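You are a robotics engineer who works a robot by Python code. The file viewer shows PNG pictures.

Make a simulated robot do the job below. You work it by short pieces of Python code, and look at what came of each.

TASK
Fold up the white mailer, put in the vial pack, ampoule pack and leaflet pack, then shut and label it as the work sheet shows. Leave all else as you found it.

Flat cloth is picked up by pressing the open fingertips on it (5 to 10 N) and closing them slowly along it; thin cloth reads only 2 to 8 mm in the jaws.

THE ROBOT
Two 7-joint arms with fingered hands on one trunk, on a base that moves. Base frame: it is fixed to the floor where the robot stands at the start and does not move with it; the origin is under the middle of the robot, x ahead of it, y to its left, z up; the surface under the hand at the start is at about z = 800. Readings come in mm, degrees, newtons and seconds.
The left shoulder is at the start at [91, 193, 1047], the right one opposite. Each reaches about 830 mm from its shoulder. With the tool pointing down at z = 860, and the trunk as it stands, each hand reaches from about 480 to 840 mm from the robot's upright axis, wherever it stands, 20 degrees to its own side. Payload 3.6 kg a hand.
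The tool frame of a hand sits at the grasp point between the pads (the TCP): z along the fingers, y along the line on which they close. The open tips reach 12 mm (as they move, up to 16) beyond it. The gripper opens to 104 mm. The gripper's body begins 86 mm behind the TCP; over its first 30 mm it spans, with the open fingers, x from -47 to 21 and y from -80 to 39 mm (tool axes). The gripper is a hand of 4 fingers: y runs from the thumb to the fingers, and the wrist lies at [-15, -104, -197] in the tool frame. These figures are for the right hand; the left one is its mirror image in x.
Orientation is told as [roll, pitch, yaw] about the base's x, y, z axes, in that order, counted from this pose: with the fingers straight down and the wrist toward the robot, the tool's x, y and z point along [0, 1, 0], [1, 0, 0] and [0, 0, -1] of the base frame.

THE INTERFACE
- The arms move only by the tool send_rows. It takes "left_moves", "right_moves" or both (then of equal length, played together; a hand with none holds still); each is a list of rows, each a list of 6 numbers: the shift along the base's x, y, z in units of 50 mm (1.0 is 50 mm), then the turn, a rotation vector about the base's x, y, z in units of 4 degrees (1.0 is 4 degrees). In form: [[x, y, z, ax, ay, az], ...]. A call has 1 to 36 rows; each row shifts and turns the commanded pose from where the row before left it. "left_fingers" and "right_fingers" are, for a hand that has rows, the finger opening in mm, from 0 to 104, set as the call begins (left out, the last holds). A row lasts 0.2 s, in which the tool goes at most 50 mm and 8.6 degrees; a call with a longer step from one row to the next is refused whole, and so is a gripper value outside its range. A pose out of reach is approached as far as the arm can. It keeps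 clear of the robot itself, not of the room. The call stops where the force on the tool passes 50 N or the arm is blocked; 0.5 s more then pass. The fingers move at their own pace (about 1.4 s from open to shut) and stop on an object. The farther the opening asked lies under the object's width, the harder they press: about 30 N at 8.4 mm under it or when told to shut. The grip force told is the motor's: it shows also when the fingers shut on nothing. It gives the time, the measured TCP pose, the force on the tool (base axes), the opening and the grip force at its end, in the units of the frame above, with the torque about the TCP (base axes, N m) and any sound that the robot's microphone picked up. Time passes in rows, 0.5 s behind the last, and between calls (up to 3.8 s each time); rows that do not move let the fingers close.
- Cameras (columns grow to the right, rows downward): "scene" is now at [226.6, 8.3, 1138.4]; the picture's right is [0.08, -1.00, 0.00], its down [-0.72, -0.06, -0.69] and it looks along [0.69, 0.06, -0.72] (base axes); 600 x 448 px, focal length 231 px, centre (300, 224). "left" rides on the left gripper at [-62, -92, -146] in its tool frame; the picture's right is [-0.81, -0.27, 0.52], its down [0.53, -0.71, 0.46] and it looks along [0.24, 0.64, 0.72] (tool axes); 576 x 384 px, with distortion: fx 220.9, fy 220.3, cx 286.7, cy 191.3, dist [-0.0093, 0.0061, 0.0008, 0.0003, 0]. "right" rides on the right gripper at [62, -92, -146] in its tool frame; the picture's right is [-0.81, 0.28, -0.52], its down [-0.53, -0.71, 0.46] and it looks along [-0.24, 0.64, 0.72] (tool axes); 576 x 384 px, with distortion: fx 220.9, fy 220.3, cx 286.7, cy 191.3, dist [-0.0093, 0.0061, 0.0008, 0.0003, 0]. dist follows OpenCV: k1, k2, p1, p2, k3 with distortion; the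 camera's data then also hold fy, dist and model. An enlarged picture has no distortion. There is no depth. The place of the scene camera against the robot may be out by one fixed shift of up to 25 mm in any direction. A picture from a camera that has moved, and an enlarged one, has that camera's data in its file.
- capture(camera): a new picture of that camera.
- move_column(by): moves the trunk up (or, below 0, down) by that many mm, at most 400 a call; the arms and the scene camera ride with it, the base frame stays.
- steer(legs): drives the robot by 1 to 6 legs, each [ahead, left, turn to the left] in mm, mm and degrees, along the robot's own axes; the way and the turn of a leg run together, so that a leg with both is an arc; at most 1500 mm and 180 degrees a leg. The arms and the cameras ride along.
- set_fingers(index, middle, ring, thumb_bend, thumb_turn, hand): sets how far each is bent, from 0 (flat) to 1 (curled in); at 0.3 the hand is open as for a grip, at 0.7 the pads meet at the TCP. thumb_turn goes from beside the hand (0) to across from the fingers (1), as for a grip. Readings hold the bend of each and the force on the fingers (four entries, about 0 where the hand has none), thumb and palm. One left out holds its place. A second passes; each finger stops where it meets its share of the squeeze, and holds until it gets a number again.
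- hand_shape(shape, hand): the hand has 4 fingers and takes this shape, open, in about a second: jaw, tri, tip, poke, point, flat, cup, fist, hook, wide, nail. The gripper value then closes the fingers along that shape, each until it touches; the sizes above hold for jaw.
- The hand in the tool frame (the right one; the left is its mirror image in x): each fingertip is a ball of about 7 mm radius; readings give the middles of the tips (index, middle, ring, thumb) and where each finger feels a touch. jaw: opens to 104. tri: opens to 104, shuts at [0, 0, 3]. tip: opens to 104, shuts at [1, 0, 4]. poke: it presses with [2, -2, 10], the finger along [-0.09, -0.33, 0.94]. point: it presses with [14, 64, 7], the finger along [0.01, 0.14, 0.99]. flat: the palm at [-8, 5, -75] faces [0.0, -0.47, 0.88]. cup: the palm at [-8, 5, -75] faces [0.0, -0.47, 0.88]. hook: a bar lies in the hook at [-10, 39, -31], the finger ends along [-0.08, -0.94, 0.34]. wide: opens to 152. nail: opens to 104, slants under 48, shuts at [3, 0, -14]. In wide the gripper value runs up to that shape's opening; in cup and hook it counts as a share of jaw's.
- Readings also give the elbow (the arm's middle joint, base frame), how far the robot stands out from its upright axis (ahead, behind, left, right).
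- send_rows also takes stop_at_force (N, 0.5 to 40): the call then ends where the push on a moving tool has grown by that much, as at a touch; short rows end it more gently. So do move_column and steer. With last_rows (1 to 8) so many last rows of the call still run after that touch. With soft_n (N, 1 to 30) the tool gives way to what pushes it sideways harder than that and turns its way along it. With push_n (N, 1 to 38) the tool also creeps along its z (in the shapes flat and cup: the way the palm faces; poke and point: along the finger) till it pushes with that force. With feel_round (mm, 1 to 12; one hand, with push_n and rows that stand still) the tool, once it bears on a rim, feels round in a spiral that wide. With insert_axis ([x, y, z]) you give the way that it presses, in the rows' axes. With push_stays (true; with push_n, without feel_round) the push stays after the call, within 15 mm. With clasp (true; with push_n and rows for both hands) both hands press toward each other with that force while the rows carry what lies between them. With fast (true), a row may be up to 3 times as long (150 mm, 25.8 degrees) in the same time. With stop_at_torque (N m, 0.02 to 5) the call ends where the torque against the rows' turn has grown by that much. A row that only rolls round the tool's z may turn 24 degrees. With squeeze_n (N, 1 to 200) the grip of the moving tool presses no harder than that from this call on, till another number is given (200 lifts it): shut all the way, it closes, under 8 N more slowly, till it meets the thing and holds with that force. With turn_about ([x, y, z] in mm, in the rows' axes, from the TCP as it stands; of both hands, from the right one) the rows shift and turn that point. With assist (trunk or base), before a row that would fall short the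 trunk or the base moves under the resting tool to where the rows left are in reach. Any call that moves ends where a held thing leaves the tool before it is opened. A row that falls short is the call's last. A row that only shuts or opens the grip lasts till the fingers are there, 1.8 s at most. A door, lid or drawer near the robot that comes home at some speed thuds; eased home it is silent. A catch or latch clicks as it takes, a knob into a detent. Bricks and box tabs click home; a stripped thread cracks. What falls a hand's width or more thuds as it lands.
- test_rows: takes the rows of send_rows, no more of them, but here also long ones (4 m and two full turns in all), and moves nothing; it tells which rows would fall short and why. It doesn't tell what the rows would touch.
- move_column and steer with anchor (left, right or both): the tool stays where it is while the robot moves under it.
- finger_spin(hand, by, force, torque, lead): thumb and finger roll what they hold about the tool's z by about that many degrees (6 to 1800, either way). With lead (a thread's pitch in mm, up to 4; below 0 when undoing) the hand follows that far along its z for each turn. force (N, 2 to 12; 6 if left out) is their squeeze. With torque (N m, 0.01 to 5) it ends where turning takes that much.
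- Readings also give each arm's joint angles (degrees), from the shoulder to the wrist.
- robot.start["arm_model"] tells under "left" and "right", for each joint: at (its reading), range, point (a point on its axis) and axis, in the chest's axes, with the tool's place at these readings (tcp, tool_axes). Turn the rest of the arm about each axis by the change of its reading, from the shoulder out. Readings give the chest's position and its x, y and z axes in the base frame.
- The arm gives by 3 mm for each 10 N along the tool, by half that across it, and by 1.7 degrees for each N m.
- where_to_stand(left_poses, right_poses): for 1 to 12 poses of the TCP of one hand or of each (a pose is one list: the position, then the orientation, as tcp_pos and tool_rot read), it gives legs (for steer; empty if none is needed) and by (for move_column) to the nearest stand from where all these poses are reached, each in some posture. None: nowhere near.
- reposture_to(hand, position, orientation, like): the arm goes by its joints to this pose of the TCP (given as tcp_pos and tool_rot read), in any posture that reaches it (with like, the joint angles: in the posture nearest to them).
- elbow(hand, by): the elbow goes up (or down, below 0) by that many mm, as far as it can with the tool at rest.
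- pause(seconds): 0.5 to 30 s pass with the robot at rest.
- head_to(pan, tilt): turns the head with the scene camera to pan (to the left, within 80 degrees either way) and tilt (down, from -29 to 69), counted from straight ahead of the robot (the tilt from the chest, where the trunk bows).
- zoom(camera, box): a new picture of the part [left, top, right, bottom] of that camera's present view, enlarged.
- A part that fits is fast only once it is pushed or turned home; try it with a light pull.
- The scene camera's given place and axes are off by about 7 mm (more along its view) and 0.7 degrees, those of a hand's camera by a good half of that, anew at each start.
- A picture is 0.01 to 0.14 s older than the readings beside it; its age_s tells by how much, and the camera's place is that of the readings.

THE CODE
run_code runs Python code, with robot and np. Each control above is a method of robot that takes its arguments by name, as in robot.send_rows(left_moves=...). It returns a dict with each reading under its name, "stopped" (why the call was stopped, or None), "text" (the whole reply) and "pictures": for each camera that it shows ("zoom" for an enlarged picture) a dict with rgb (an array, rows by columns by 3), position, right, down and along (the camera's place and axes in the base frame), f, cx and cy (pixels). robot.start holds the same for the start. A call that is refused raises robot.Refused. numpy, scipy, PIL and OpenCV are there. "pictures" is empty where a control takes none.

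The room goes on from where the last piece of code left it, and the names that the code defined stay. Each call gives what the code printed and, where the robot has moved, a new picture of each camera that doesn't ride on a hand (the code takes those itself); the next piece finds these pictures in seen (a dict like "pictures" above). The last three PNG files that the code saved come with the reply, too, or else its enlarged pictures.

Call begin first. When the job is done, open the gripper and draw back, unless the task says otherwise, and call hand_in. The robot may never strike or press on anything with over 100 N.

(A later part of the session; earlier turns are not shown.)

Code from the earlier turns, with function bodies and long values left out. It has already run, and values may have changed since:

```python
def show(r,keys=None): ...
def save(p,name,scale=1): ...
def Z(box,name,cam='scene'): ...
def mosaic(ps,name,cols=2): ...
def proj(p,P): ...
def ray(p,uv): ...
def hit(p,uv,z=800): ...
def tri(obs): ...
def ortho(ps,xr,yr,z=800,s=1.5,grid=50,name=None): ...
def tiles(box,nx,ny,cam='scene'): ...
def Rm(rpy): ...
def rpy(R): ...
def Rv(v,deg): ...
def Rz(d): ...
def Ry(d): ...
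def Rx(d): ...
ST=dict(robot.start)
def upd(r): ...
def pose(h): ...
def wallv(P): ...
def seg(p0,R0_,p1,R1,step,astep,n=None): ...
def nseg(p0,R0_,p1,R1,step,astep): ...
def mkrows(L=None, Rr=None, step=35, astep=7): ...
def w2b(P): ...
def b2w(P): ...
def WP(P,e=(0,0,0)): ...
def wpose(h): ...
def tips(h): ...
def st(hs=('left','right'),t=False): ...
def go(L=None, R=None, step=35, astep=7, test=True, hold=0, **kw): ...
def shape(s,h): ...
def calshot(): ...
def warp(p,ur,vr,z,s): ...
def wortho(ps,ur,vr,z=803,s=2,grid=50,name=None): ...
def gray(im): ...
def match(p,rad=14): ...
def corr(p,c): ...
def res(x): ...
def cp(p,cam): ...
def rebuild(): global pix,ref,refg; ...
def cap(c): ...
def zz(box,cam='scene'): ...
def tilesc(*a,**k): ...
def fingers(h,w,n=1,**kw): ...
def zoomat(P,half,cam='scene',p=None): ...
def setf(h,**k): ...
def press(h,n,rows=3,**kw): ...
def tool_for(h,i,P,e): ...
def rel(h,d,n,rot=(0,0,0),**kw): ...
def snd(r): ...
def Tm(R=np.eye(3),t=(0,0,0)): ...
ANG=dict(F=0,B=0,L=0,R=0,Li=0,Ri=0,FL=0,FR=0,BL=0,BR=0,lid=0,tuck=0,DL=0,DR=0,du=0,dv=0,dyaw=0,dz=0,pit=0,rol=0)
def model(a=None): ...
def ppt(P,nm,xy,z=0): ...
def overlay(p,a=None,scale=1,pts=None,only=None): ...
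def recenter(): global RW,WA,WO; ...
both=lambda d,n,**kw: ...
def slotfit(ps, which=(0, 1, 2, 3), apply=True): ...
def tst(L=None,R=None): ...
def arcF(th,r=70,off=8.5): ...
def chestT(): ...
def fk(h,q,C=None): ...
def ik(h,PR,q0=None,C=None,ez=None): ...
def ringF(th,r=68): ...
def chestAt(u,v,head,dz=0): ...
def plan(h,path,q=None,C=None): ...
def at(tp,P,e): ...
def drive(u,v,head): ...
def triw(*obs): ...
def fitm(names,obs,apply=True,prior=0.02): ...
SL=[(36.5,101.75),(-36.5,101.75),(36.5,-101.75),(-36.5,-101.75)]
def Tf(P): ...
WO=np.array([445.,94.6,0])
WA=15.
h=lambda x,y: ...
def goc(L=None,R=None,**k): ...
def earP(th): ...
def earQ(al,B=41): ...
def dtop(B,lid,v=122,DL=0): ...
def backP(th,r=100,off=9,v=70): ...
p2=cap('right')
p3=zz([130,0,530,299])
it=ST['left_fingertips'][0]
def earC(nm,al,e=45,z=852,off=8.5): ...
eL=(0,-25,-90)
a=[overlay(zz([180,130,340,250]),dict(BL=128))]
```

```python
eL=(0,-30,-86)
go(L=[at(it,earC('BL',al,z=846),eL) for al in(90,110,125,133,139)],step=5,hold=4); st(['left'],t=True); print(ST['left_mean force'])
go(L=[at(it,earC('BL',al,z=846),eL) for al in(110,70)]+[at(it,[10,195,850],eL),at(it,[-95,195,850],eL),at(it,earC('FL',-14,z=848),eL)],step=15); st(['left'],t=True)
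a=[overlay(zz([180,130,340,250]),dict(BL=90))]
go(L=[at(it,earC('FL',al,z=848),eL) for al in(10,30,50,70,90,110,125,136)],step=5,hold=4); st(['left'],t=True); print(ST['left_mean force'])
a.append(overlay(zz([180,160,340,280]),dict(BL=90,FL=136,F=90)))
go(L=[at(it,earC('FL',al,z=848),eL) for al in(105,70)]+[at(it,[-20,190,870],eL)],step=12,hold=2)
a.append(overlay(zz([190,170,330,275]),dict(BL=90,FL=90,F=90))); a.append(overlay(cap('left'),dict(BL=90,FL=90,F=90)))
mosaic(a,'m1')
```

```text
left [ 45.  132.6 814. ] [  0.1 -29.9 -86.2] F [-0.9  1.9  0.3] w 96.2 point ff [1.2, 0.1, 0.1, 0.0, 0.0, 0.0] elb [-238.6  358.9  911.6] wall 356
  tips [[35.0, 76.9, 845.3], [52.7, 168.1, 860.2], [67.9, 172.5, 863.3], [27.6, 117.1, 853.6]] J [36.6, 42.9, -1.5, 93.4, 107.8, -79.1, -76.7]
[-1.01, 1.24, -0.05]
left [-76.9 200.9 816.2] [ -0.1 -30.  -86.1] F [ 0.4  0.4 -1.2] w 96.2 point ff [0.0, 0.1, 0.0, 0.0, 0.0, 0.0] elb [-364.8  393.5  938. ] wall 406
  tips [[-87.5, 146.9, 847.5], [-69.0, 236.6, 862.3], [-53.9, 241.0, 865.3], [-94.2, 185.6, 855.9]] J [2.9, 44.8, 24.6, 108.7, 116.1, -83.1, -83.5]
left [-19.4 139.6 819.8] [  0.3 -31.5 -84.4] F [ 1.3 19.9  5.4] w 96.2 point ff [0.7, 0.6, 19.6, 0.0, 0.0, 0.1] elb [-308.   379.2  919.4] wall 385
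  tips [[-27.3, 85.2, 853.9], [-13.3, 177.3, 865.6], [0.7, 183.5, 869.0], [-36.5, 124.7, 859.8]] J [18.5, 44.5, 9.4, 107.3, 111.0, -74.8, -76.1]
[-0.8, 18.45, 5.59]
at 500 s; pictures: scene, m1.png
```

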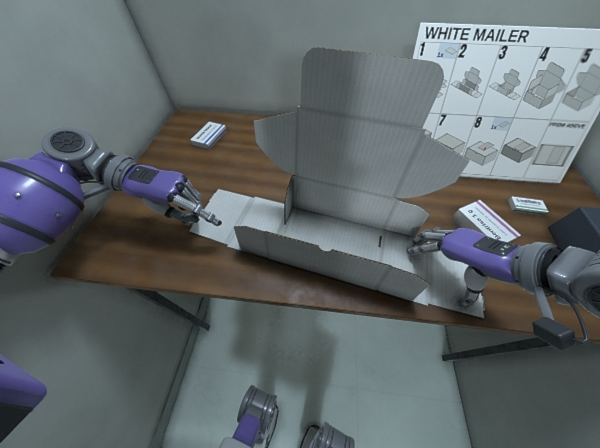

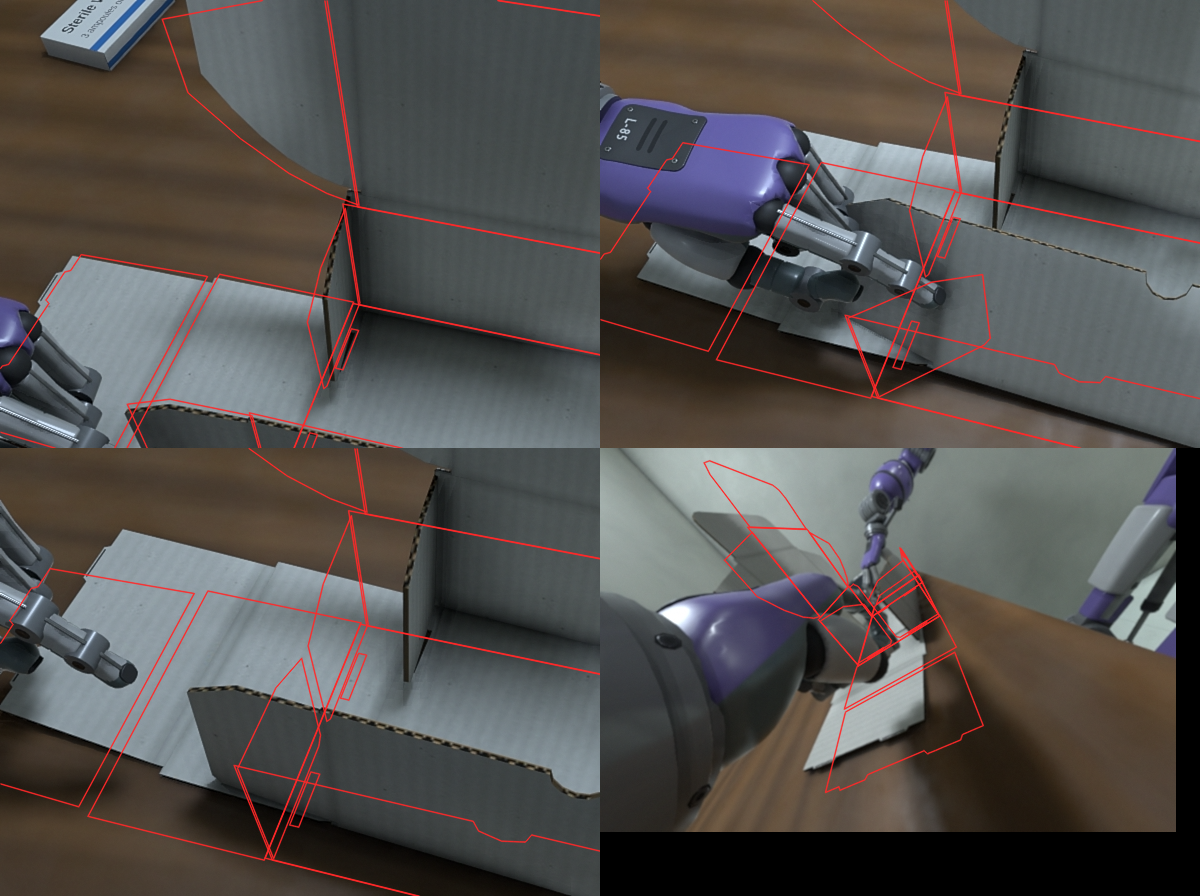

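```python
go(L=[at(it,[-40,200,930],(0,-10,-75))],step=20)
go(R=[([-2,-232,850],(0,0,45)),([-20,-230,940],(0,0,45))],step=20)
p1=cap('left');p2=cap('right');p3=zz([160,140,500,394]); save(p3,'z',2)
mosaic([p1,p2,zz([210,200,290,260])],'m1',3)
```

```text
STOPPED stopped in row 3 (left hand): the arm was blocked (forearm on something outside); the commanded pose is now the measured one
at 506 s; pictures: scene, z.png, m1.png
```

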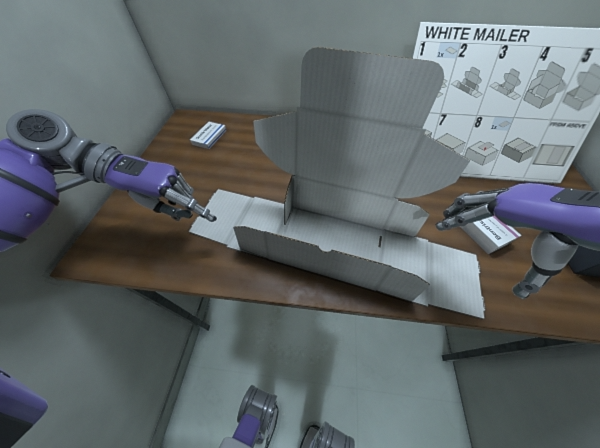

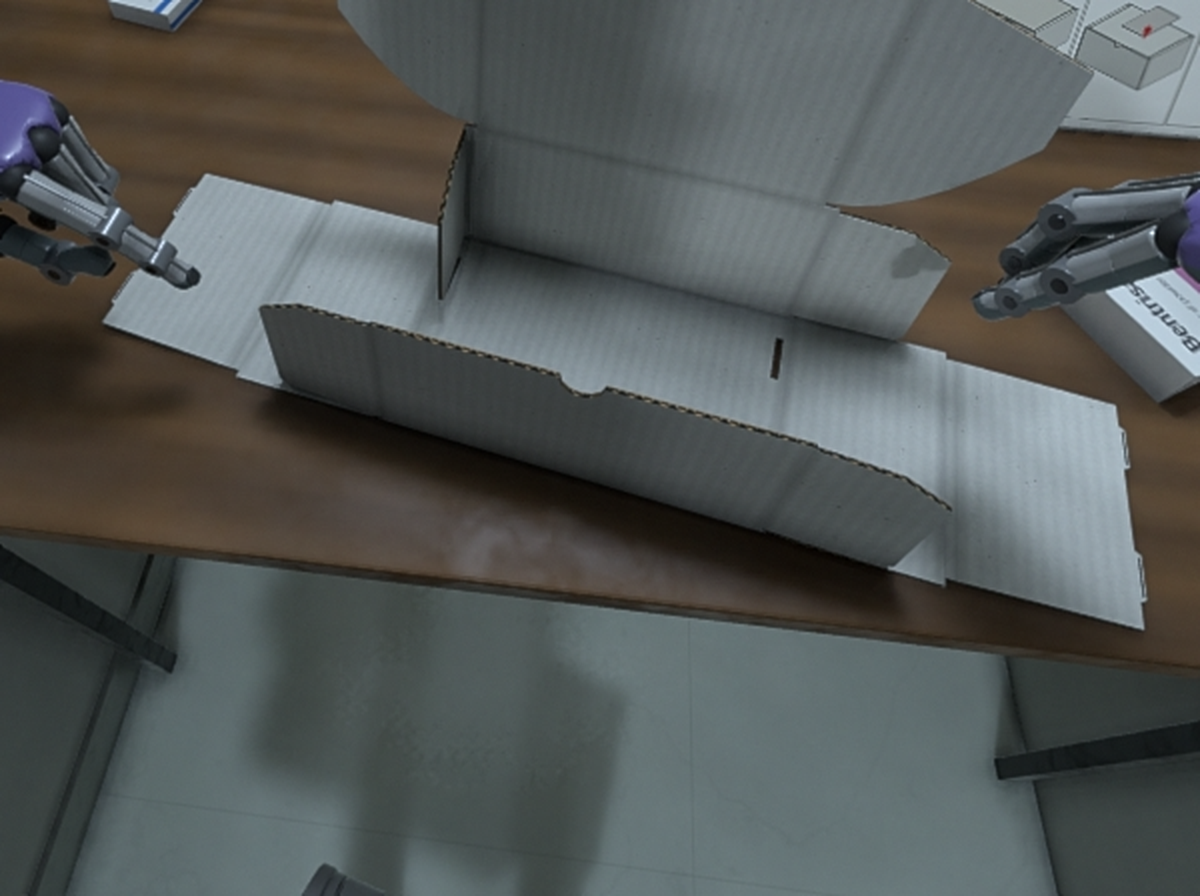

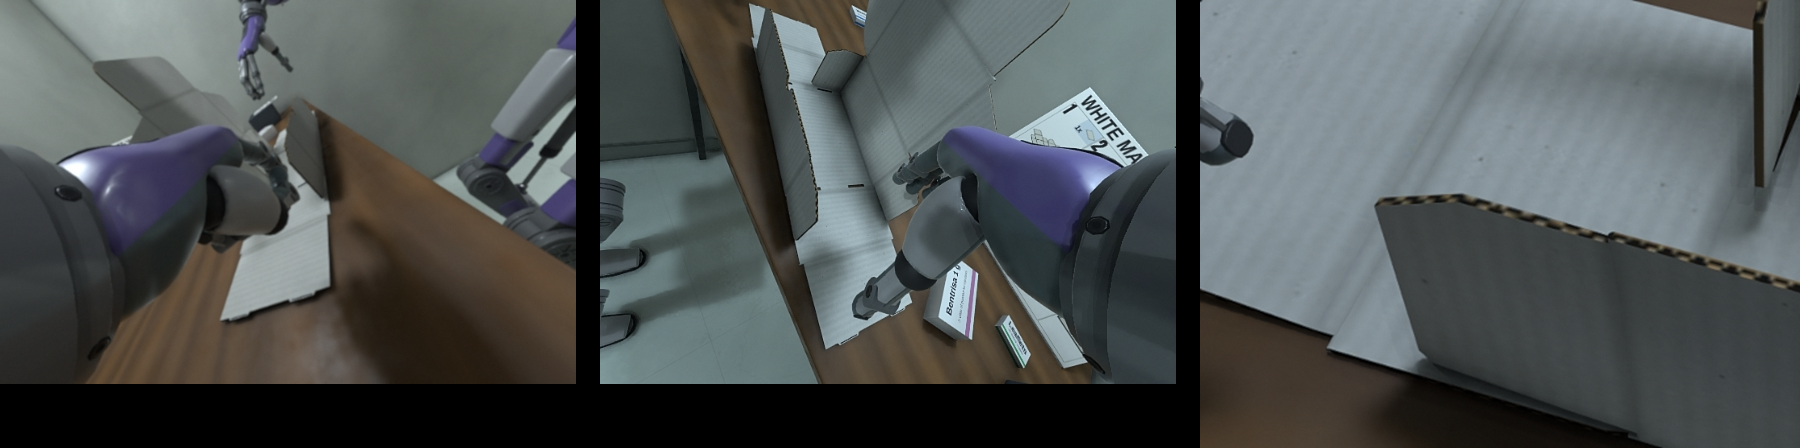

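```python
st(t=True)
E,pts=fk('left',ST['left_joint angles']); print([round(wallv(p)) for p in pts])
r=upd(robot.steer(legs=[[-25,-60,0]],anchor='left')); print(r['stopped'],b2w(list(ST['robot x, y, heading'][:2])+[0])); st(t=True)
```

```text
left [-19.5 245.6 858.8] [ -0.5 -23.2 -83.4] F [-0.9 -0.2 -0.3] w 0.3 point ff [0.0, 0.0, 0.0, 0.1, 0.0, 0.0] elb [-310.5  419.8  968.6] wall 426
  tips [[-26.0, 186.8, 884.0], [-12.5, 276.5, 909.3], [1.6, 282.3, 913.2], [-35.3, 224.9, 896.7]] J [13.1, 54.7, 23.7, 102.2, 116.2, -85.3, -76.1]
right [ -20.2 -230.6  935.7] [ 0.  -0.1 44.8] F [ 0.2  0.3 -1.1] w 96.0 jaw ff [0.1, 0.1, 0.0, 0.1, 0.0, 0.0] elb [-284.3 -522.1 1113.7] 
  tips [[16.6, -186.0, 933.1], [29.7, -196.1, 931.7], [42.0, -207.9, 935.3], [-61.8, -272.1, 934.6]] J [106.1, 69.6, -75.4, 130.2, 82.1, -57.3, 8.4]
[100, 166, 244, 425, 429, 388, 341]
None [-458.5  -78.5    0. ]
left [-20.1 245.6 857.4] [ -0.5 -23.3 -83.4] F [ 0.5  0.1 -0.4] w 0.3 point ff [0.1, 0.0, 0.0, 0.1, 0.0, 0.0] elb [-304.3  368.3  982.8] wall 374
  tips [[-26.6, 186.9, 882.7], [-13.1, 276.6, 907.9], [1.0, 282.4, 911.7], [-35.9, 225.1, 895.3]] J [23.8, 58.8, 17.6, 85.1, 118.4, -92.4, -83.7]
right [ -53.4 -286.7  935.4] [ 0.  -0.1 44.8] F [-0.1  0.2 -0.2] w 96.0 jaw ff [0.1, 0.0, 0.0, 0.0, 0.0, 0.0] elb [-316.4 -575.3 1112.7] 
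  tips [[-16.6, -242.1, 932.8], [-3.5, -252.2, 931.4], [8.7, -264.0, 935.0], [-95.0, -328.2, 934.3]] J [106.1, 69.6, -75.4, 130.2, 82.1, -57.3, 8.4]
at 510 s; pictures: scene
```

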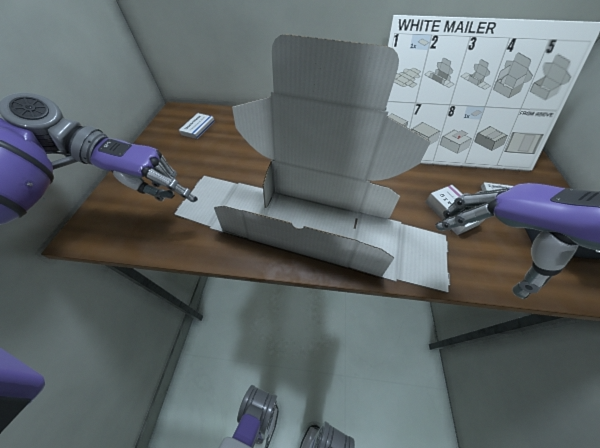

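```python
def clear(h,path):
    q=np.array(ST[h+'_joint angles'],float); worst=-1e9
    for w in path:
        q,err,pts=ik(h,WP(*w),q); sg=1 if h=='left' else -1; off=0 if h=='left' else -205
        worst=max(worst,sg*wallv(pts[3])+65+off,sg*wallv(0.45*pts[3]+0.55*pts[5])+88+off,sg*wallv(pts[5])+65+off)
    return 497-worst
_go=go
def go(L=None,R=None,minclear=22,**k):
    for h,x in(('left',L),('right',R)):
        if x is None: continue
        xs=[x] if isinstance(x,tuple) else x
        if len(xs)>4: xs=xs[::2]+[xs[-1]]
        c=clear(h,xs)
        if c<minclear and c<clear(h,[wpose(h)])-3: raise RuntimeError('wall clearance %s %.0f'%(h,c))
    return _go(L=L,R=R,**k)
h=lambda x,y:(x/2,y/2)
ANG.update(du=15,dv=-25,dyaw=-5,BL=97,FL=8,F=95,B=90,lid=0)
fitm(['du','dv','dyaw'],[(p3,h(777,358),'floor',SL[2]),(p3,h(206,174),'Li',(85,-63.5)),(p3,h(104,322),'Li',(85,63.5)),(p3,h(1117,405),'Ri',(85,63.5)),(p3,h(1143,627),'Ri',(85,-63.5)),(p2,(256,185),'floor',SL[2])])
fitm(['F','B','lid','BL','FL','FR','BR','DR'],[(p3,h(583,396),'F',(76,0)),(p3,h(471,125),'B',(88,105.5)),(p3,h(836,207),'B',(88,-105.5)),(p3,h(441,298),'BL',(65,-6)),(p3,h(439,222),'BL',(65,-70)),(p3,h(261,307),'FL',(65,70)),(p3,h(950,508),'FR',(65,-70)),(p3,h(950,261),'BR',(65,70)),(p3,h(1092,70),'DR',(79,101)),(p2,(394,77),'lid',(135.5,-97.5))])
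recenter(); print(Tf(WO))
mosaic([overlay(p2),overlay(cap('scene'))],'m1')
```

```text
{'du': 19.8, 'dv': -24.9, 'dyaw': -3.3} res mm [0.9 2.1 0.9 1.  1.4 1.1]
{'F': 94.0, 'B': 83.0, 'lid': 0.9, 'BL': 97.2, 'FL': 3.8, 'FR': -0.1, 'BR': 0.7, 'DR': -0.3} res mm [3.4 5.2 2.  0.9 0.2 2.7 0.3 0.7 1.8 2.5]
frame [468.3  41.3   0. ] 1.56
[466.7 -57. ]
at 512 s; pictures: m1.png
```

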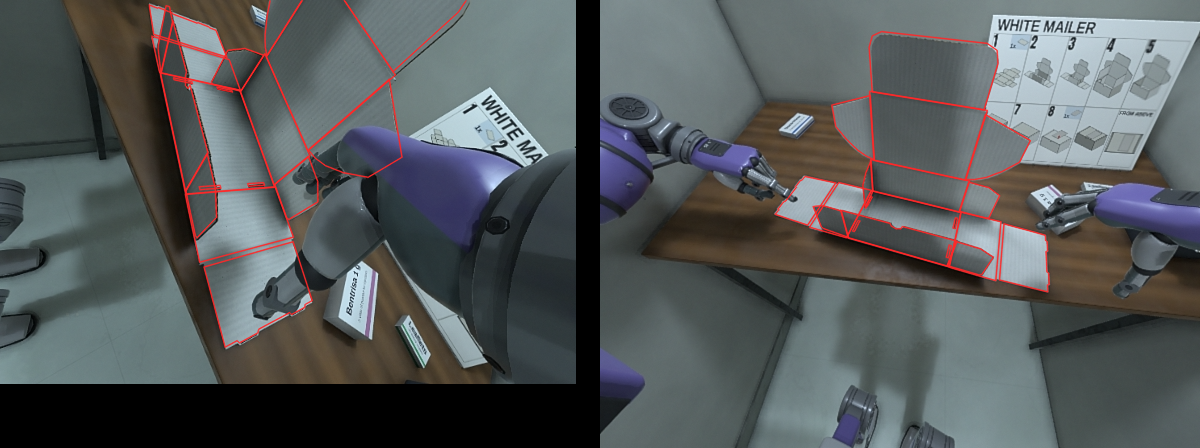

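```python
goc(R=[([-10,-200,950],(0,0,70)),([0,-32,935],(0,-1.5,88)),([0,-32,821],(0,-1.5,88))],step=25)
press('right',20,8,push_stays=True); st(['right'],t=True)
eL=(0,-18,-68)
go(L=[at(it,[-95,170,880],eL),at(it,earC('FL',-14,z=828),eL)],step=20); st(['left'],t=True)
go(L=[at(it,earC('FL',al,z=828),eL) for al in(10,30,50)],step=4,stop_at_force=5); st(['left'],t=True)
a=[overlay(zz([180,160,340,280]),dict(FL=50)),overlay(cap('left'),dict(FL=50))]
mosaic(a,'m1')
```

```text
right [  2.6 -32.  812.7] [-0.2 -2.2 87.9] F [-1.5 -4.1 20.4] w 95.9 jaw ff [0.0, 11.6, 0.1, 0.0, 9.0, 0.0] elb [-145.4 -386.9 1022.7] 
  tips [[-1.0, 25.7, 812.2], [15.4, 25.2, 809.8], [32.5, 27.0, 814.6], [0.7, -90.7, 809.4]] J [96.7, 20.8, -82.4, 89.0, 87.8, -53.9, -32.5]
left [-98.1 208.2 808.5] [ -0.3 -17.9 -68.2] F [-0.7 -0.3  0.1] w 0.3 point ff [0.0, 0.0, 0.0, 0.0, 0.0, 0.0] elb [-432.5  350.6  950.7] wall 366
  tips [[-88.1, 147.8, 828.2], [-97.9, 235.3, 861.6], [-85.7, 244.3, 865.9], [-106.7, 180.9, 844.4]] J [3.1, 47.4, 27.9, 109.4, 103.8, -75.0, -70.4]
STOPPED stopped in row 11 (left hand): the force on the tool changed by as much as was asked; the commanded pose now lies on the row's line, as far along as the tool got
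STOPPED stopped in row 11 (left hand): the force on the tool changed by as much as was asked; the commanded pose now lies on the row's line, as far along as the tool got
left [-66.3 209.4 809.4] [  0.3 -18.1 -68.4] F [-3.  -0.5 -0.3] w 95.8 point ff [2.8, 0.0, 0.0, 0.1, 0.0, 0.1] elb [-399.7  349.   949.9] wall 359
  tips [[-58.1, 150.2, 828.1], [-66.7, 236.6, 862.5], [-54.5, 245.5, 866.9], [-75.3, 182.1, 845.2]] J [10.9, 49.6, 21.8, 104.3, 103.6, -74.4, -70.7]
at 526 s; pictures: scene, m1.png
```

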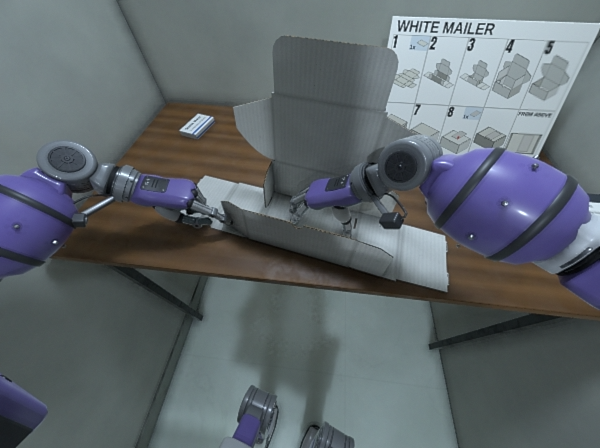

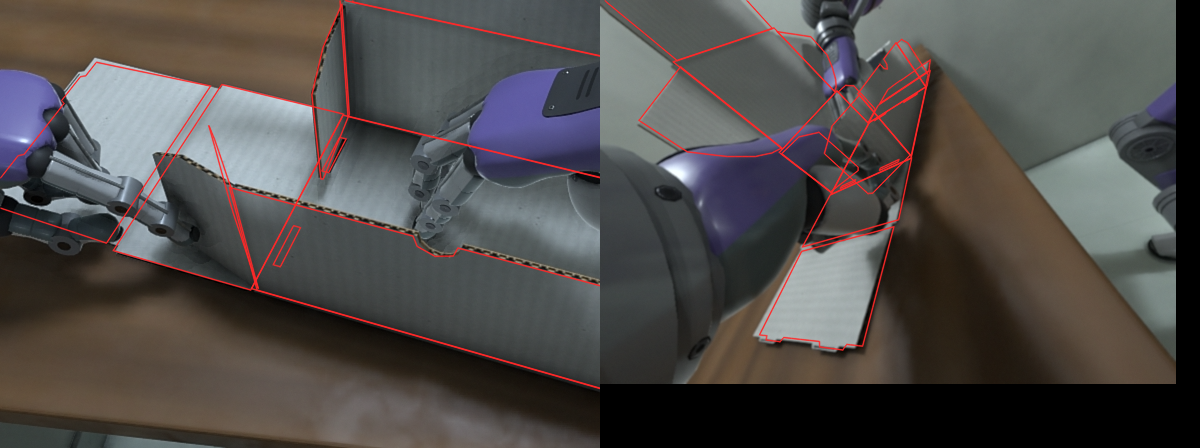

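```python
eL=(0,-12,-68)
go(L=[at(it,earC('FL',5,e=50,z=826),eL),at(it,earC('FL',8,e=54,z=817),eL)],step=8)
go(L=[at(it,earC('FL',al,e=54,z=817),eL) for al in(20,35,50,70)],step=4,stop_at_force=6); st(['left'],t=True)
if not ST['stopped']:
    go(L=[at(it,earC('FL',al,e=50,z=818),eL) for al in(90,110,125,134)],step=4,stop_at_force=6); st(['left'],t=True)
a=[overlay(zz([180,160,340,280]),dict(FL=134)),overlay(cap('left'),dict(FL=134))]
mosaic(a,'m1')
```

```text
left [-33.  193.5 803.2] [ -0.2 -12.  -67.8] F [-0.1  0.6 -0.4] w 0.0 point ff [1.0, 0.0, 0.0, 0.0, 0.0, 0.0] elb [-360.4  356.5  951.1] wall 359
  tips [[-22.8, 131.4, 815.8], [-31.0, 215.5, 858.6], [-18.7, 224.1, 863.3], [-40.2, 162.8, 836.6]] J [21.7, 53.2, 9.8, 103.0, 96.8, -71.9, -62.5]
left [-35.  138.4 803.7] [  0.4 -12.1 -67.7] F [-0.7  1.8  0.3] w 96.1 point ff [1.4, 0.1, 0.0, 0.1, 0.1, 0.1] elb [-353.4  347.9  942.4] wall 349
  tips [[-23.3, 76.7, 817.5], [-33.6, 160.3, 859.2], [-21.4, 168.9, 864.0], [-42.3, 107.6, 837.0]] J [23.3, 51.1, 4.3, 111.3, 90.0, -67.5, -53.4]
at 537 s; pictures: scene, m1.png
```

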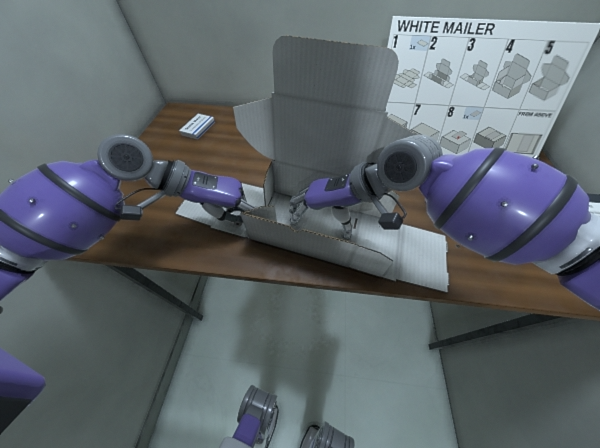

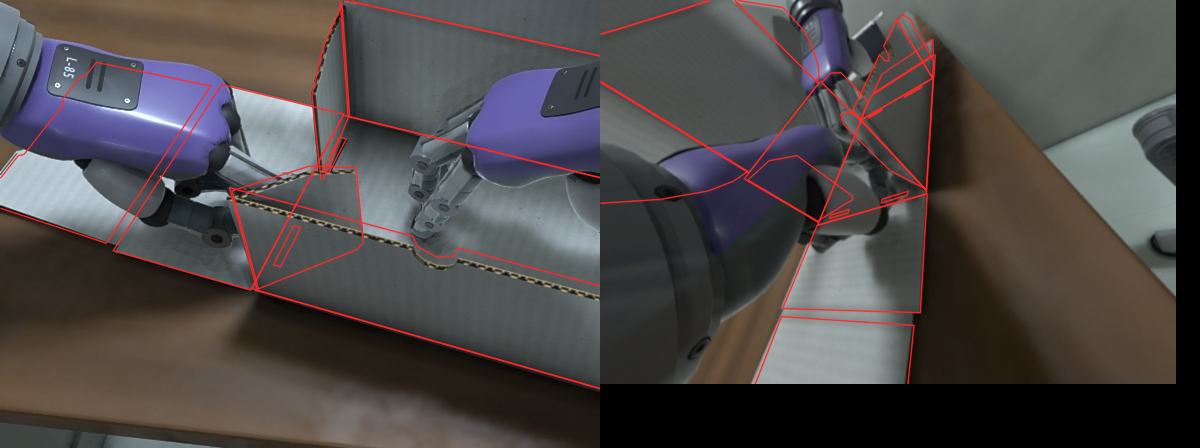

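```python
go(L=[at(it,earC('FL',al,e=50,z=820),eL) for al in(105,72)]+[at(it,[-15,150,850],(0,-5,-70)),at(it,[0,130,950],(0,0,-70))],step=12)
go(R=[([1,-32,850],(0,0,88)),([-10,-40,935],(0,0,88)),([-20,-220,950],(0,0,75))],step=25)
shape('jaw','left'); fingers('left',95,3); shape('point','right')
p1=cap('left');p2=cap('right');p3=zz([200,140,420,304]); ANG.update(FL=90,F=89)
slotfit([p1,p2,p3]); recenter()
mosaic([overlay(p1),overlay(p2),overlay(p3)],'m1',3); print(ST['right_fingertips'])
```

```text
slots 5 pose [ 2.  -0.8 -0.7] rms 1.62
frame [470.3  40.5   0. ] 0.86
[[14.6, 65.0, -1.1], [-9.0, -7.2, -55.8], [-25.3, -9.8, -57.5], [18.9, 34.4, -27.6]]
at 551 s; pictures: scene, m1.png
```

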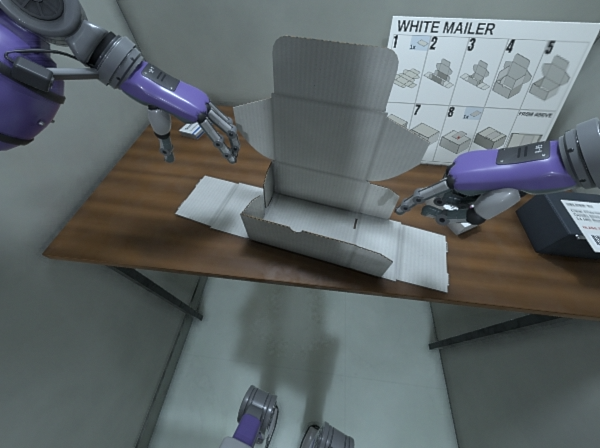

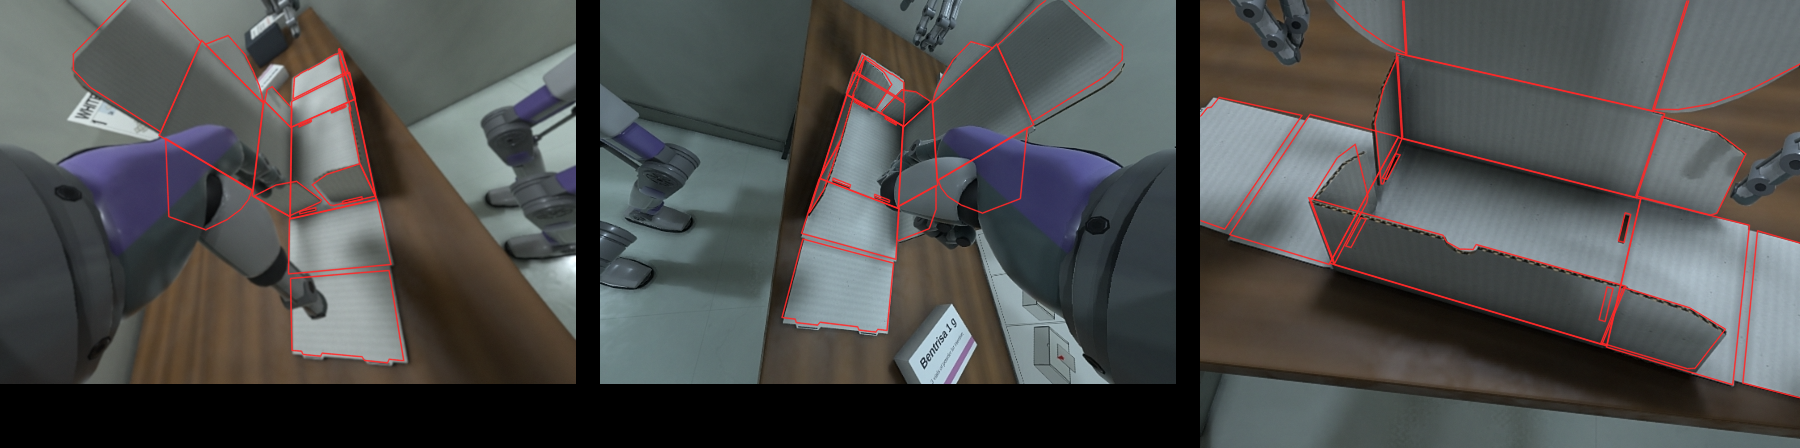

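```python
ANG.update(FL=96,F=90)
go(R=([0,-260,990],(0,0,30)))
sc=cap('scene'); pr=cap('right')
za=zoomat([170,-290,820],60,'scene'); zb=zoomat([170,-290,820],90,'right')
mosaic([za,zb],'m1')
```

```text
at 553 s; pictures: scene, m1.png
```

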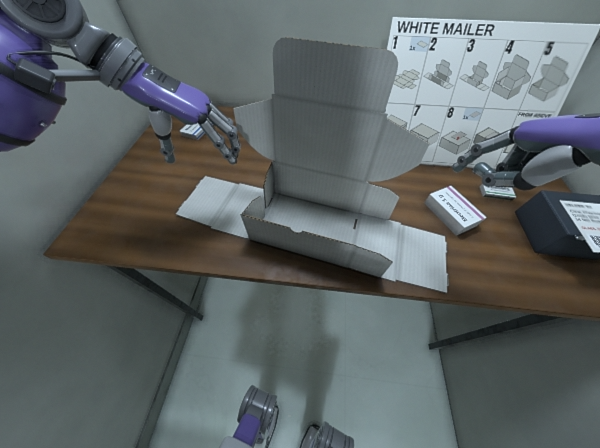

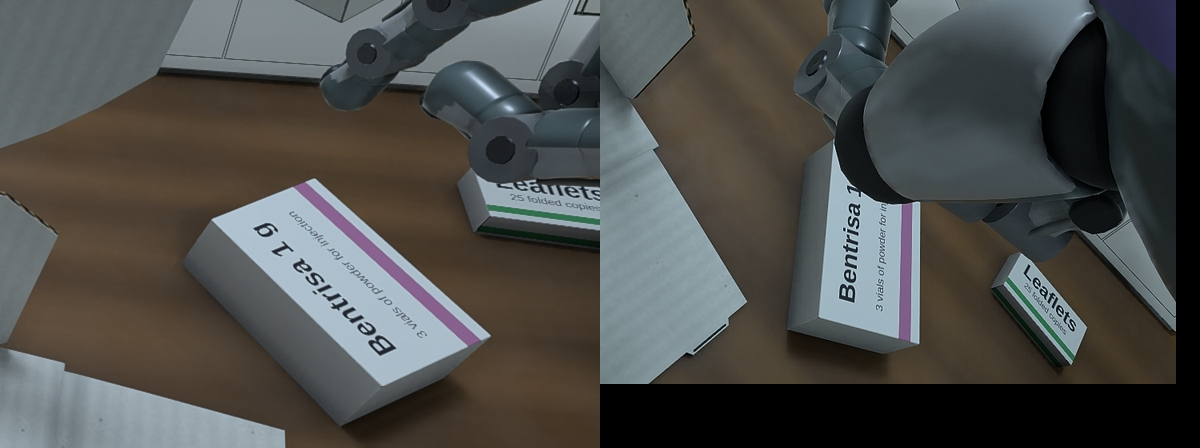

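```python
print('vial top',triw((za,(382,386)),(zb,(218,318))),triw((za,(491,336)),(zb,(319,344))))
print('bottom',triw((za,(341,425)),(zb,(187,330))),b2w(hit(za,(341,425),800.5)),b2w(hit(za,(184,264),800.5)))
zt=832
VP=np.array([hit(za,uv,zt) for uv in[(382,386),(491,336),(316,178),(213,218)]]); print(b2w(VP),np.linalg.norm(VP-np.roll(VP,1,0),axis=1))
print('leaf',triw((za,(490,216)),(zb,(401,287))),triw((za,(472,233)),(zb,(391,291))))
print('stand foot',b2w(hit(za,(158,76),800.5)),b2w(hit(za,(420,94),800.5)))
```

```text
vial top (array([  76.4, -313.1,  828.6]), array([0.7, 0.7])) (array([ 118.7, -358.3,  828.5]), array([0.5, 0.5]))
bottom (array([  75.8, -312.8,  799. ]), array([0.8, 0.8])) [  75.3 -311.7  800.5] [ 147.6 -245.4  800.5]
[[  74.2 -310.9  832. ]
 [ 115.7 -355.8  832. ]
 [ 189.2 -289.4  832. ]
 [ 148.1 -244.5  832. ]] [99.4 61.1 99.  60.8]
leaf (array([ 215.1, -380.3,  808.3]), array([1.5, 1.5])) (array([ 223.8, -384.6,  789.3]), array([0.8, 0.8]))
stand foot [ 280.2 -228.5  800.5] [ 309.5 -361.   800.5]
at 553 s; pictures: none, as the robot has not moved
```

```python
fingers('left',80,3)
goc(L=[([-8,60,945],(0,-1,-85)),([-5,24,935],(0,-1,-88)),([-5,24,821],(0,-1,-88))],step=25)
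press('left',20,8,push_stays=True); st(['left'],t=True)
it=ST['right_fingertips'][0]; eR=(0,-10,80)
go(R=[at(it,[80,-195,900],eR),at(it,earC('BR',-18,e=52,z=822)+[2,0,0],eR)],step=20); st(['right'],t=True)
go(R=[at(it,earC('BR',al,e=52,z=820)+[2,0,0],eR) for al in(10,30,50,70,90,110,125,133)],step=4,stop_at_force=6); st(['right'],t=True)
a=[overlay(zz([300,150,460,270]),dict(BR=133))]
if not ST['stopped']:
    go(R=[at(it,earC('BR',al,e=52,z=820),eR) for al in(105,70)]+[at(it,[0,-190,822],eR)],step=12)
    a.append(overlay(zz([300,150,460,270]),dict(BR=95)))
mosaic(a,'m1')
```

```text
left [ -6.3  22.1 813.4] [  0.5  -0.8 -88. ] F [-2.8  1.7 22.3] w 79.8 jaw ff [0.0, 11.9, 0.0, 0.1, 10.1, 0.1] elb [-229.6  285.2  943.4] wall 266
  tips [[-10.8, -24.9, 809.9], [6.4, -23.6, 810.2], [23.6, -24.4, 814.4], [-7.9, 71.0, 809.7]] J [59.8, 41.7, -31.1, 104.3, 79.6, -80.8, -47.9]
right [  99.7 -213.4  808.5] [ 0.  -9.7 79.6] F [-0.  -0.1 -0.1] w 95.9 point ff [0.0, 0.0, 0.0, 0.0, 0.0, 0.1] elb [-173.8 -449.8 1023.9] 
  tips [[97.4, -150.6, 818.8], [106.6, -232.2, 863.6], [120.6, -236.7, 869.7], [86.7, -184.4, 840.3]] J [93.1, 33.9, -70.7, 67.1, 110.4, -60.2, -67.0]
right [  29.4 -137.8  811.2] [ -0.1 -10.   80.1] F [ 0.2 -1.1  0.4] w 0.0 point ff [1.3, 0.0, 0.0, 0.1, 0.1, 0.0] elb [-191.7 -469.7 1015.5] 
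  tips [[26.6, -72.8, 823.3], [36.3, -156.8, 866.2], [50.4, -161.1, 872.3], [16.1, -109.0, 843.1]] J [90.4, 37.5, -75.1, 91.0, 98.6, -49.3, -46.1]
at 574 s; pictures: scene, m1.png
```

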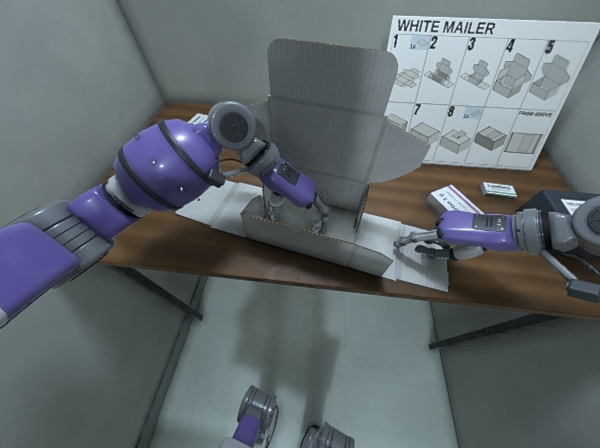

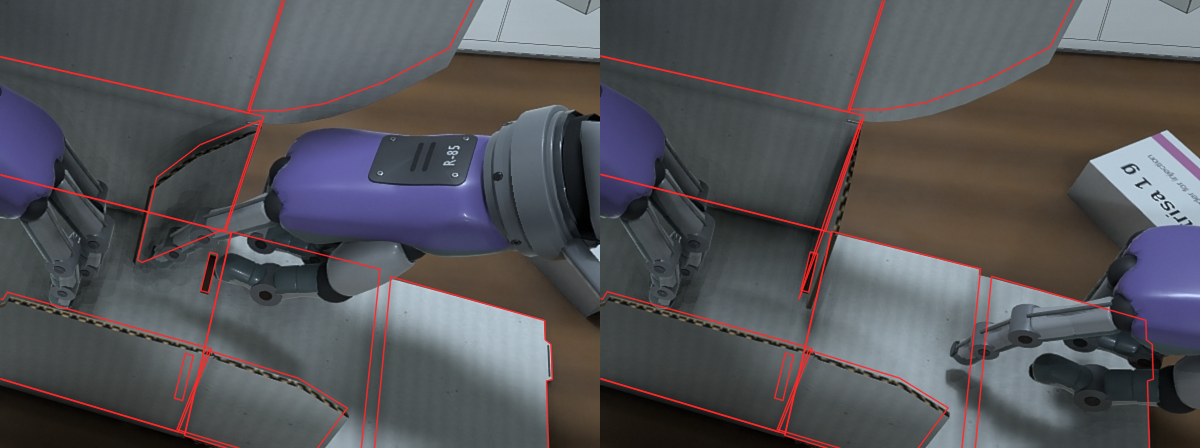

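```python
eR=(0,-10,72); ANG.update(BR=91,B=87)
go(R=[at(it,[-40,-195,822],eR),at(it,[-92,-190,822],eR),at(it,earC('FR',-14,e=54,z=818),eR)],step=15); st(['right'],t=True)
go(R=[at(it,earC('FR',al,e=54,z=817),eR) for al in(10,30,50,70)]+[at(it,earC('FR',al,e=51,z=818),eR) for al in(90,110,125,133)],step=4,stop_at_force=6); st(['right'],t=True)
a=[overlay(zz([290,170,450,290]),dict(FR=133))]
if not ST['stopped']:
    go(R=[at(it,earC('FR',al,e=51,z=820),eR) for al in(105,70)]+[at(it,[-10,-160,850],eR),at(it,[-20,-170,930],eR)],step=12)
    go(L=[([-6,22,850],(0,0,-88)),([-15,30,940],(0,0,-88)),([-30,150,960],(0,0,-60))],step=25)
    a.append(overlay(zz([220,130,420,279]),dict(FR=95))); a.append(overlay(cap('left'),dict(FR=95))); a.append(overlay(cap('right'),dict(FR=95)))
mosaic(a,'m1')
```

```text
right [ -98.5 -218.7  809. ] [  0.3 -10.   71.9] F [-0.1  0.4 -0.1] w 95.9 point ff [0.1, 0.0, 0.0, 0.1, 0.1, 0.1] elb [-310.3 -563.5 1049.1] 
  tips [[-92.6, -156.0, 821.5], [-94.0, -238.6, 863.9], [-80.6, -244.9, 869.9], [-107.4, -188.4, 841.0]] J [80.3, 65.8, -76.2, 123.3, 87.0, -36.6, -31.2]
right [ -30.9 -137.9  805.5] [  0.3 -10.1  71.8] F [ 0.2 -1.9  0.8] w 0.3 point ff [1.3, 0.0, 0.1, 0.0, 0.0, 0.0] elb [-230.4 -501.5 1011.5] 
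  tips [[-24.2, -75.3, 815.4], [-26.4, -157.9, 860.4], [-13.1, -164.2, 866.4], [-39.8, -107.6, 837.5]] J [86.0, 46.4, -77.4, 110.6, 79.4, -41.1, -20.9]
at 592 s; pictures: scene, m1.png
```

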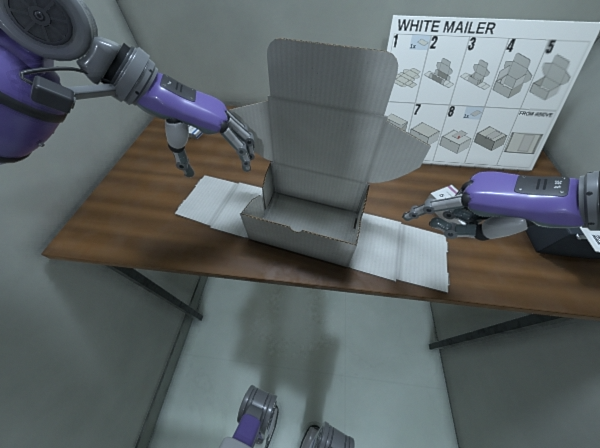

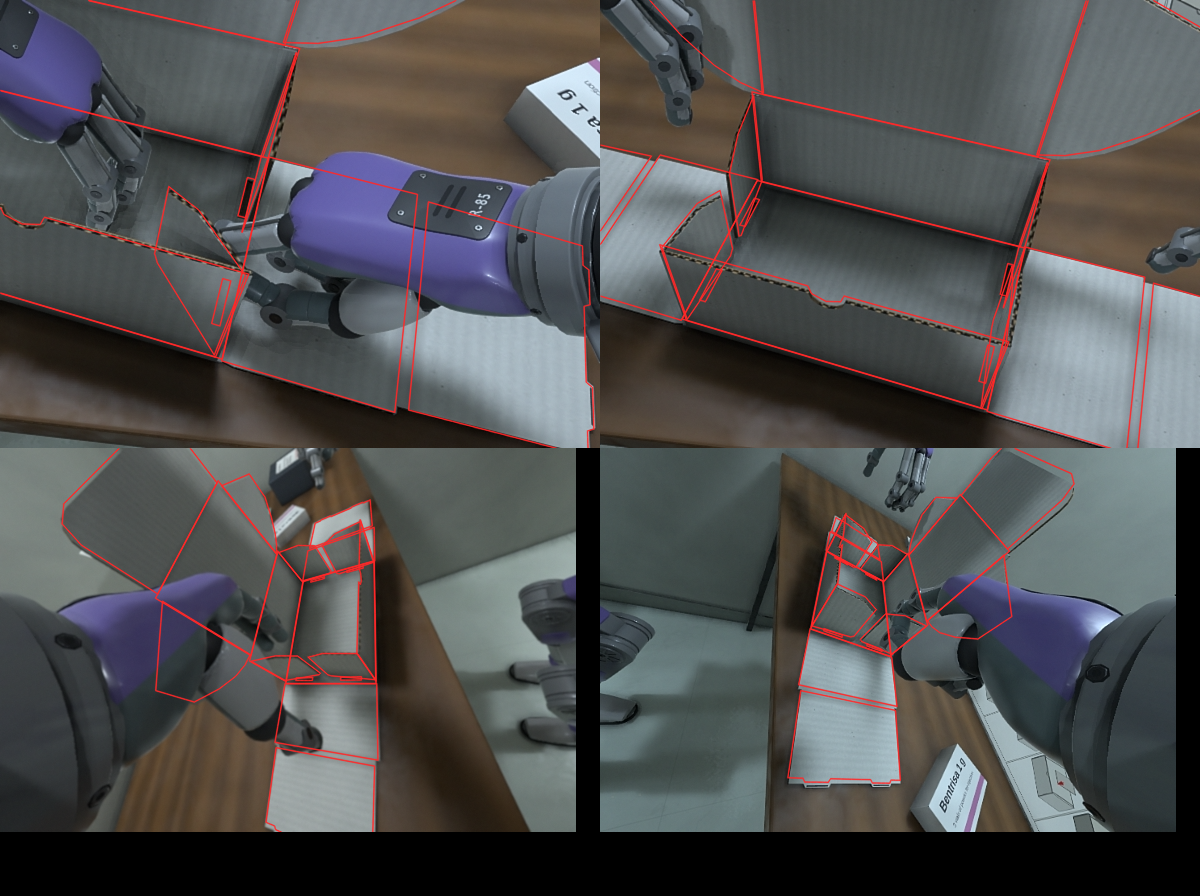

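```python
ANG.update(FR=92)
go(L=([-60,90,970],(0,0,-50)))
def T2b(u,v): c,s=np.cos(np.radians(12)),np.sin(np.radians(12)); return np.array([u*c-v*s,u*s+v*c,0])
def driveT(u,v,head):
    P=b2w(T2b(u,v)); drive(P[0],P[1],12+head-WA)
driveT(-190,-85,0); upd(robot.head_to(pan=0,tilt=48)); st(t=True)
sc=cap('scene'); q=zz([150,150,450,374]); save(q,'z')
```

```text
base now W [-639.6 -151.     0. ] 11.1 None
left [-283.9  126.6  969.3] [ -0.3  -0.2 -34.5] F [ 0.9  0.1 -0.3] w 78.3 jaw ff [0.1, 0.0, 0.0, 0.1, 0.0, 0.1] elb [-572.5  342.3 1030.9] wall 388
  tips [[-248.9, 95.0, 965.4], [-238.8, 109.0, 965.6], [-228.7, 122.9, 969.4], [-322.6, 153.4, 966.7]] J [55.9, 65.4, -9.3, 134.9, 82.9, -81.3, 5.4]
right [-166.3 -175.4  918.8] [-0.4 -9.9 87.3] F [-0.4 -0.3 -0.2] w 95.9 point ff [0.1, 0.0, 0.0, 0.0, 0.0, 0.0] elb [-316.5 -551.9 1082.4] 
  tips [[-176.9, -113.3, 929.9], [-157.3, -193.3, 973.9], [-142.9, -195.9, 980.1], [-183.2, -148.5, 950.5]] J [95.9, 61.8, -68.7, 115.4, 102.2, -52.4, -32.1]
at 596 s; pictures: scene, z.png
```

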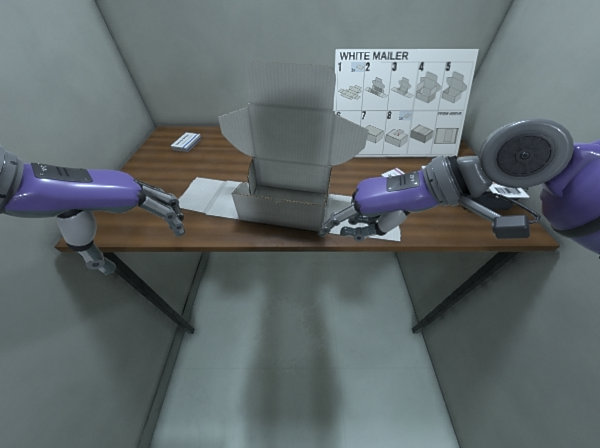

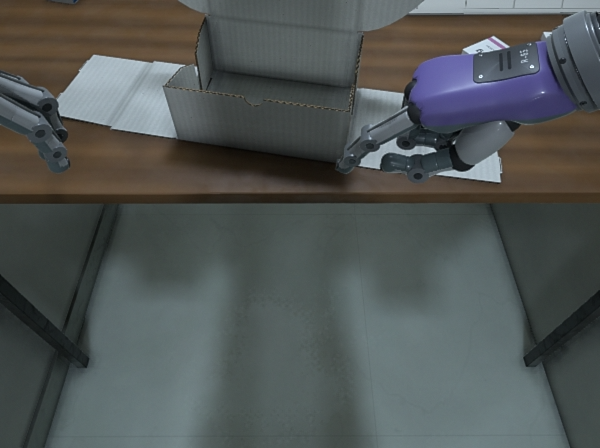

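```python
print('edge',[Tf(hit(q,uv,800.5)).round(0) for uv in[(30,194),(300,193),(590,194)]],[Tf(hit(q,uv,775)).round(0) for uv in[(30,204),(590,204)]])
go(R=([-100,-120,960],(0,0,80)))
shape('jaw','right'); fingers('right',100,4)
Rp=Ry(12)@Rm((0,0,87))
goc(R=[([-20,0,945],Rp),([-25,0,826],Rp)],step=25); st(['right'],t=True)
go(R=([-62,0,826],Rp),step=5); st(['right'],t=True)
```

```text
edge [array([330., 212.]), array([335., -97.]), array([ 337., -429.])] [array([333., 225.]), array([ 341., -443.])]
TEST: right hand would fall short: row 11 (row 11: the arm is stretched; short by 24.0 mm and 0.0 degrees; the last pose is in reach with the trunk moved by -50.0 mm; with assist the robot looks for a place from which the rows are in reach)
right fingertips at the last pose, as now bent (base frame): [[441.0, 96.0, 825.0], [457.0, 96.0, 820.0], [474.0, 94.0, 821.0], [442.0, -18.0, 825.0]]
Traceback (most recent call last):
  File "code83", line 6, in <module>
    goc(R=[([-20,0,945],Rp),([-25,0,826],Rp)],step=25); st(['right'],t=True)
    ~~~^^^^^^^^^^^^^^^^^^^^^^^^^^^^^^^^^^^^^^^^^^^^^^^
  File "code58", line 4, in goc
    go(L=L,R=R,**k)
    ~~^^^^^^^^^^^^^
  File "code74", line 16, in go
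    return _go(L=L,R=R,**k)
  File "code8", line 35, in go
    if test is True: raise RuntimeError('unreachable')
                     ^^^^^^^^^^^^^^^^^^^^^^^^^^^^^^^^^
RuntimeError: unreachable
at 599 s; pictures: scene
```

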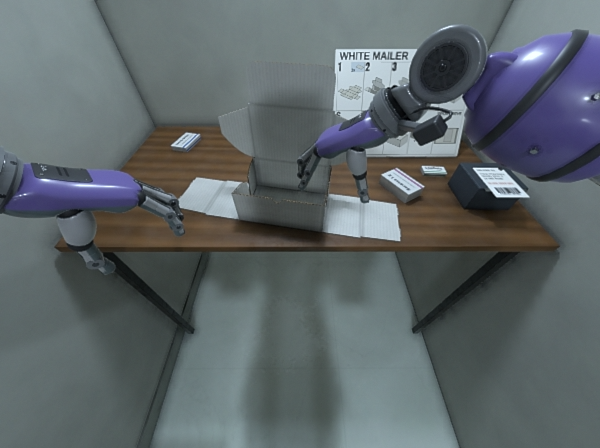

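```python
r=upd(robot.steer(legs=[[20,0,0]]))
goc(R=[([-42,0,945],Rp),([-42,0,830],Rp)],step=25); st(['right'],t=True)
go(R=([-62,0,830],Rp),step=5)
WO=T2b(382,-57); WA=12.6; RW=Rz(WA)
go(R=([-57,0,830],Rp),step=4,astep=1); st(['right'],t=True)
go(R=[([-40,0,830],Rp),([-35,0,935],Rp),([-40,-130,950],(0,0,70))],step=20)
p2=cap('right'); p3=zz([140,130,460,369]); slotfit([p2,p3])
mosaic([overlay(p2),overlay(p3)],'m1')
```

```text
right [-43.7   0.7 830.2] [12.   0.2 86.9] F [-0.1  0.5  0.6] w 98.3 jaw ff [0.0, 0.0, 0.0, 0.0, 0.0, 0.0] elb [-211.6 -293.1 1044.9] 
  tips [[-47.2, 58.1, 827.6], [-31.1, 58.1, 823.9], [-13.9, 55.4, 824.5], [-46.9, -56.4, 828.2]] J [100.6, 10.2, -71.1, 47.8, 99.5, -68.1, -44.2]
right [-57.1   0.8 830.8] [11.8  0.9 87. ] F [ 0.   0.6 -0.1] w 96.6 jaw ff [0.3, 0.1, 0.1, 0.0, 0.2, 0.1] elb [-200.3 -319.5 1028.8] 
  tips [[-61.0, 57.9, 827.6], [-44.5, 58.1, 823.8], [-27.3, 55.4, 824.5], [-60.4, -56.0, 829.2]] J [97.1, 23.6, -75.8, 80.5, 98.6, -67.0, -35.5]
slots 4 pose [-7.8 -0.5 -2.8] rms 3.97
at 613 s; pictures: scene, m1.png
```

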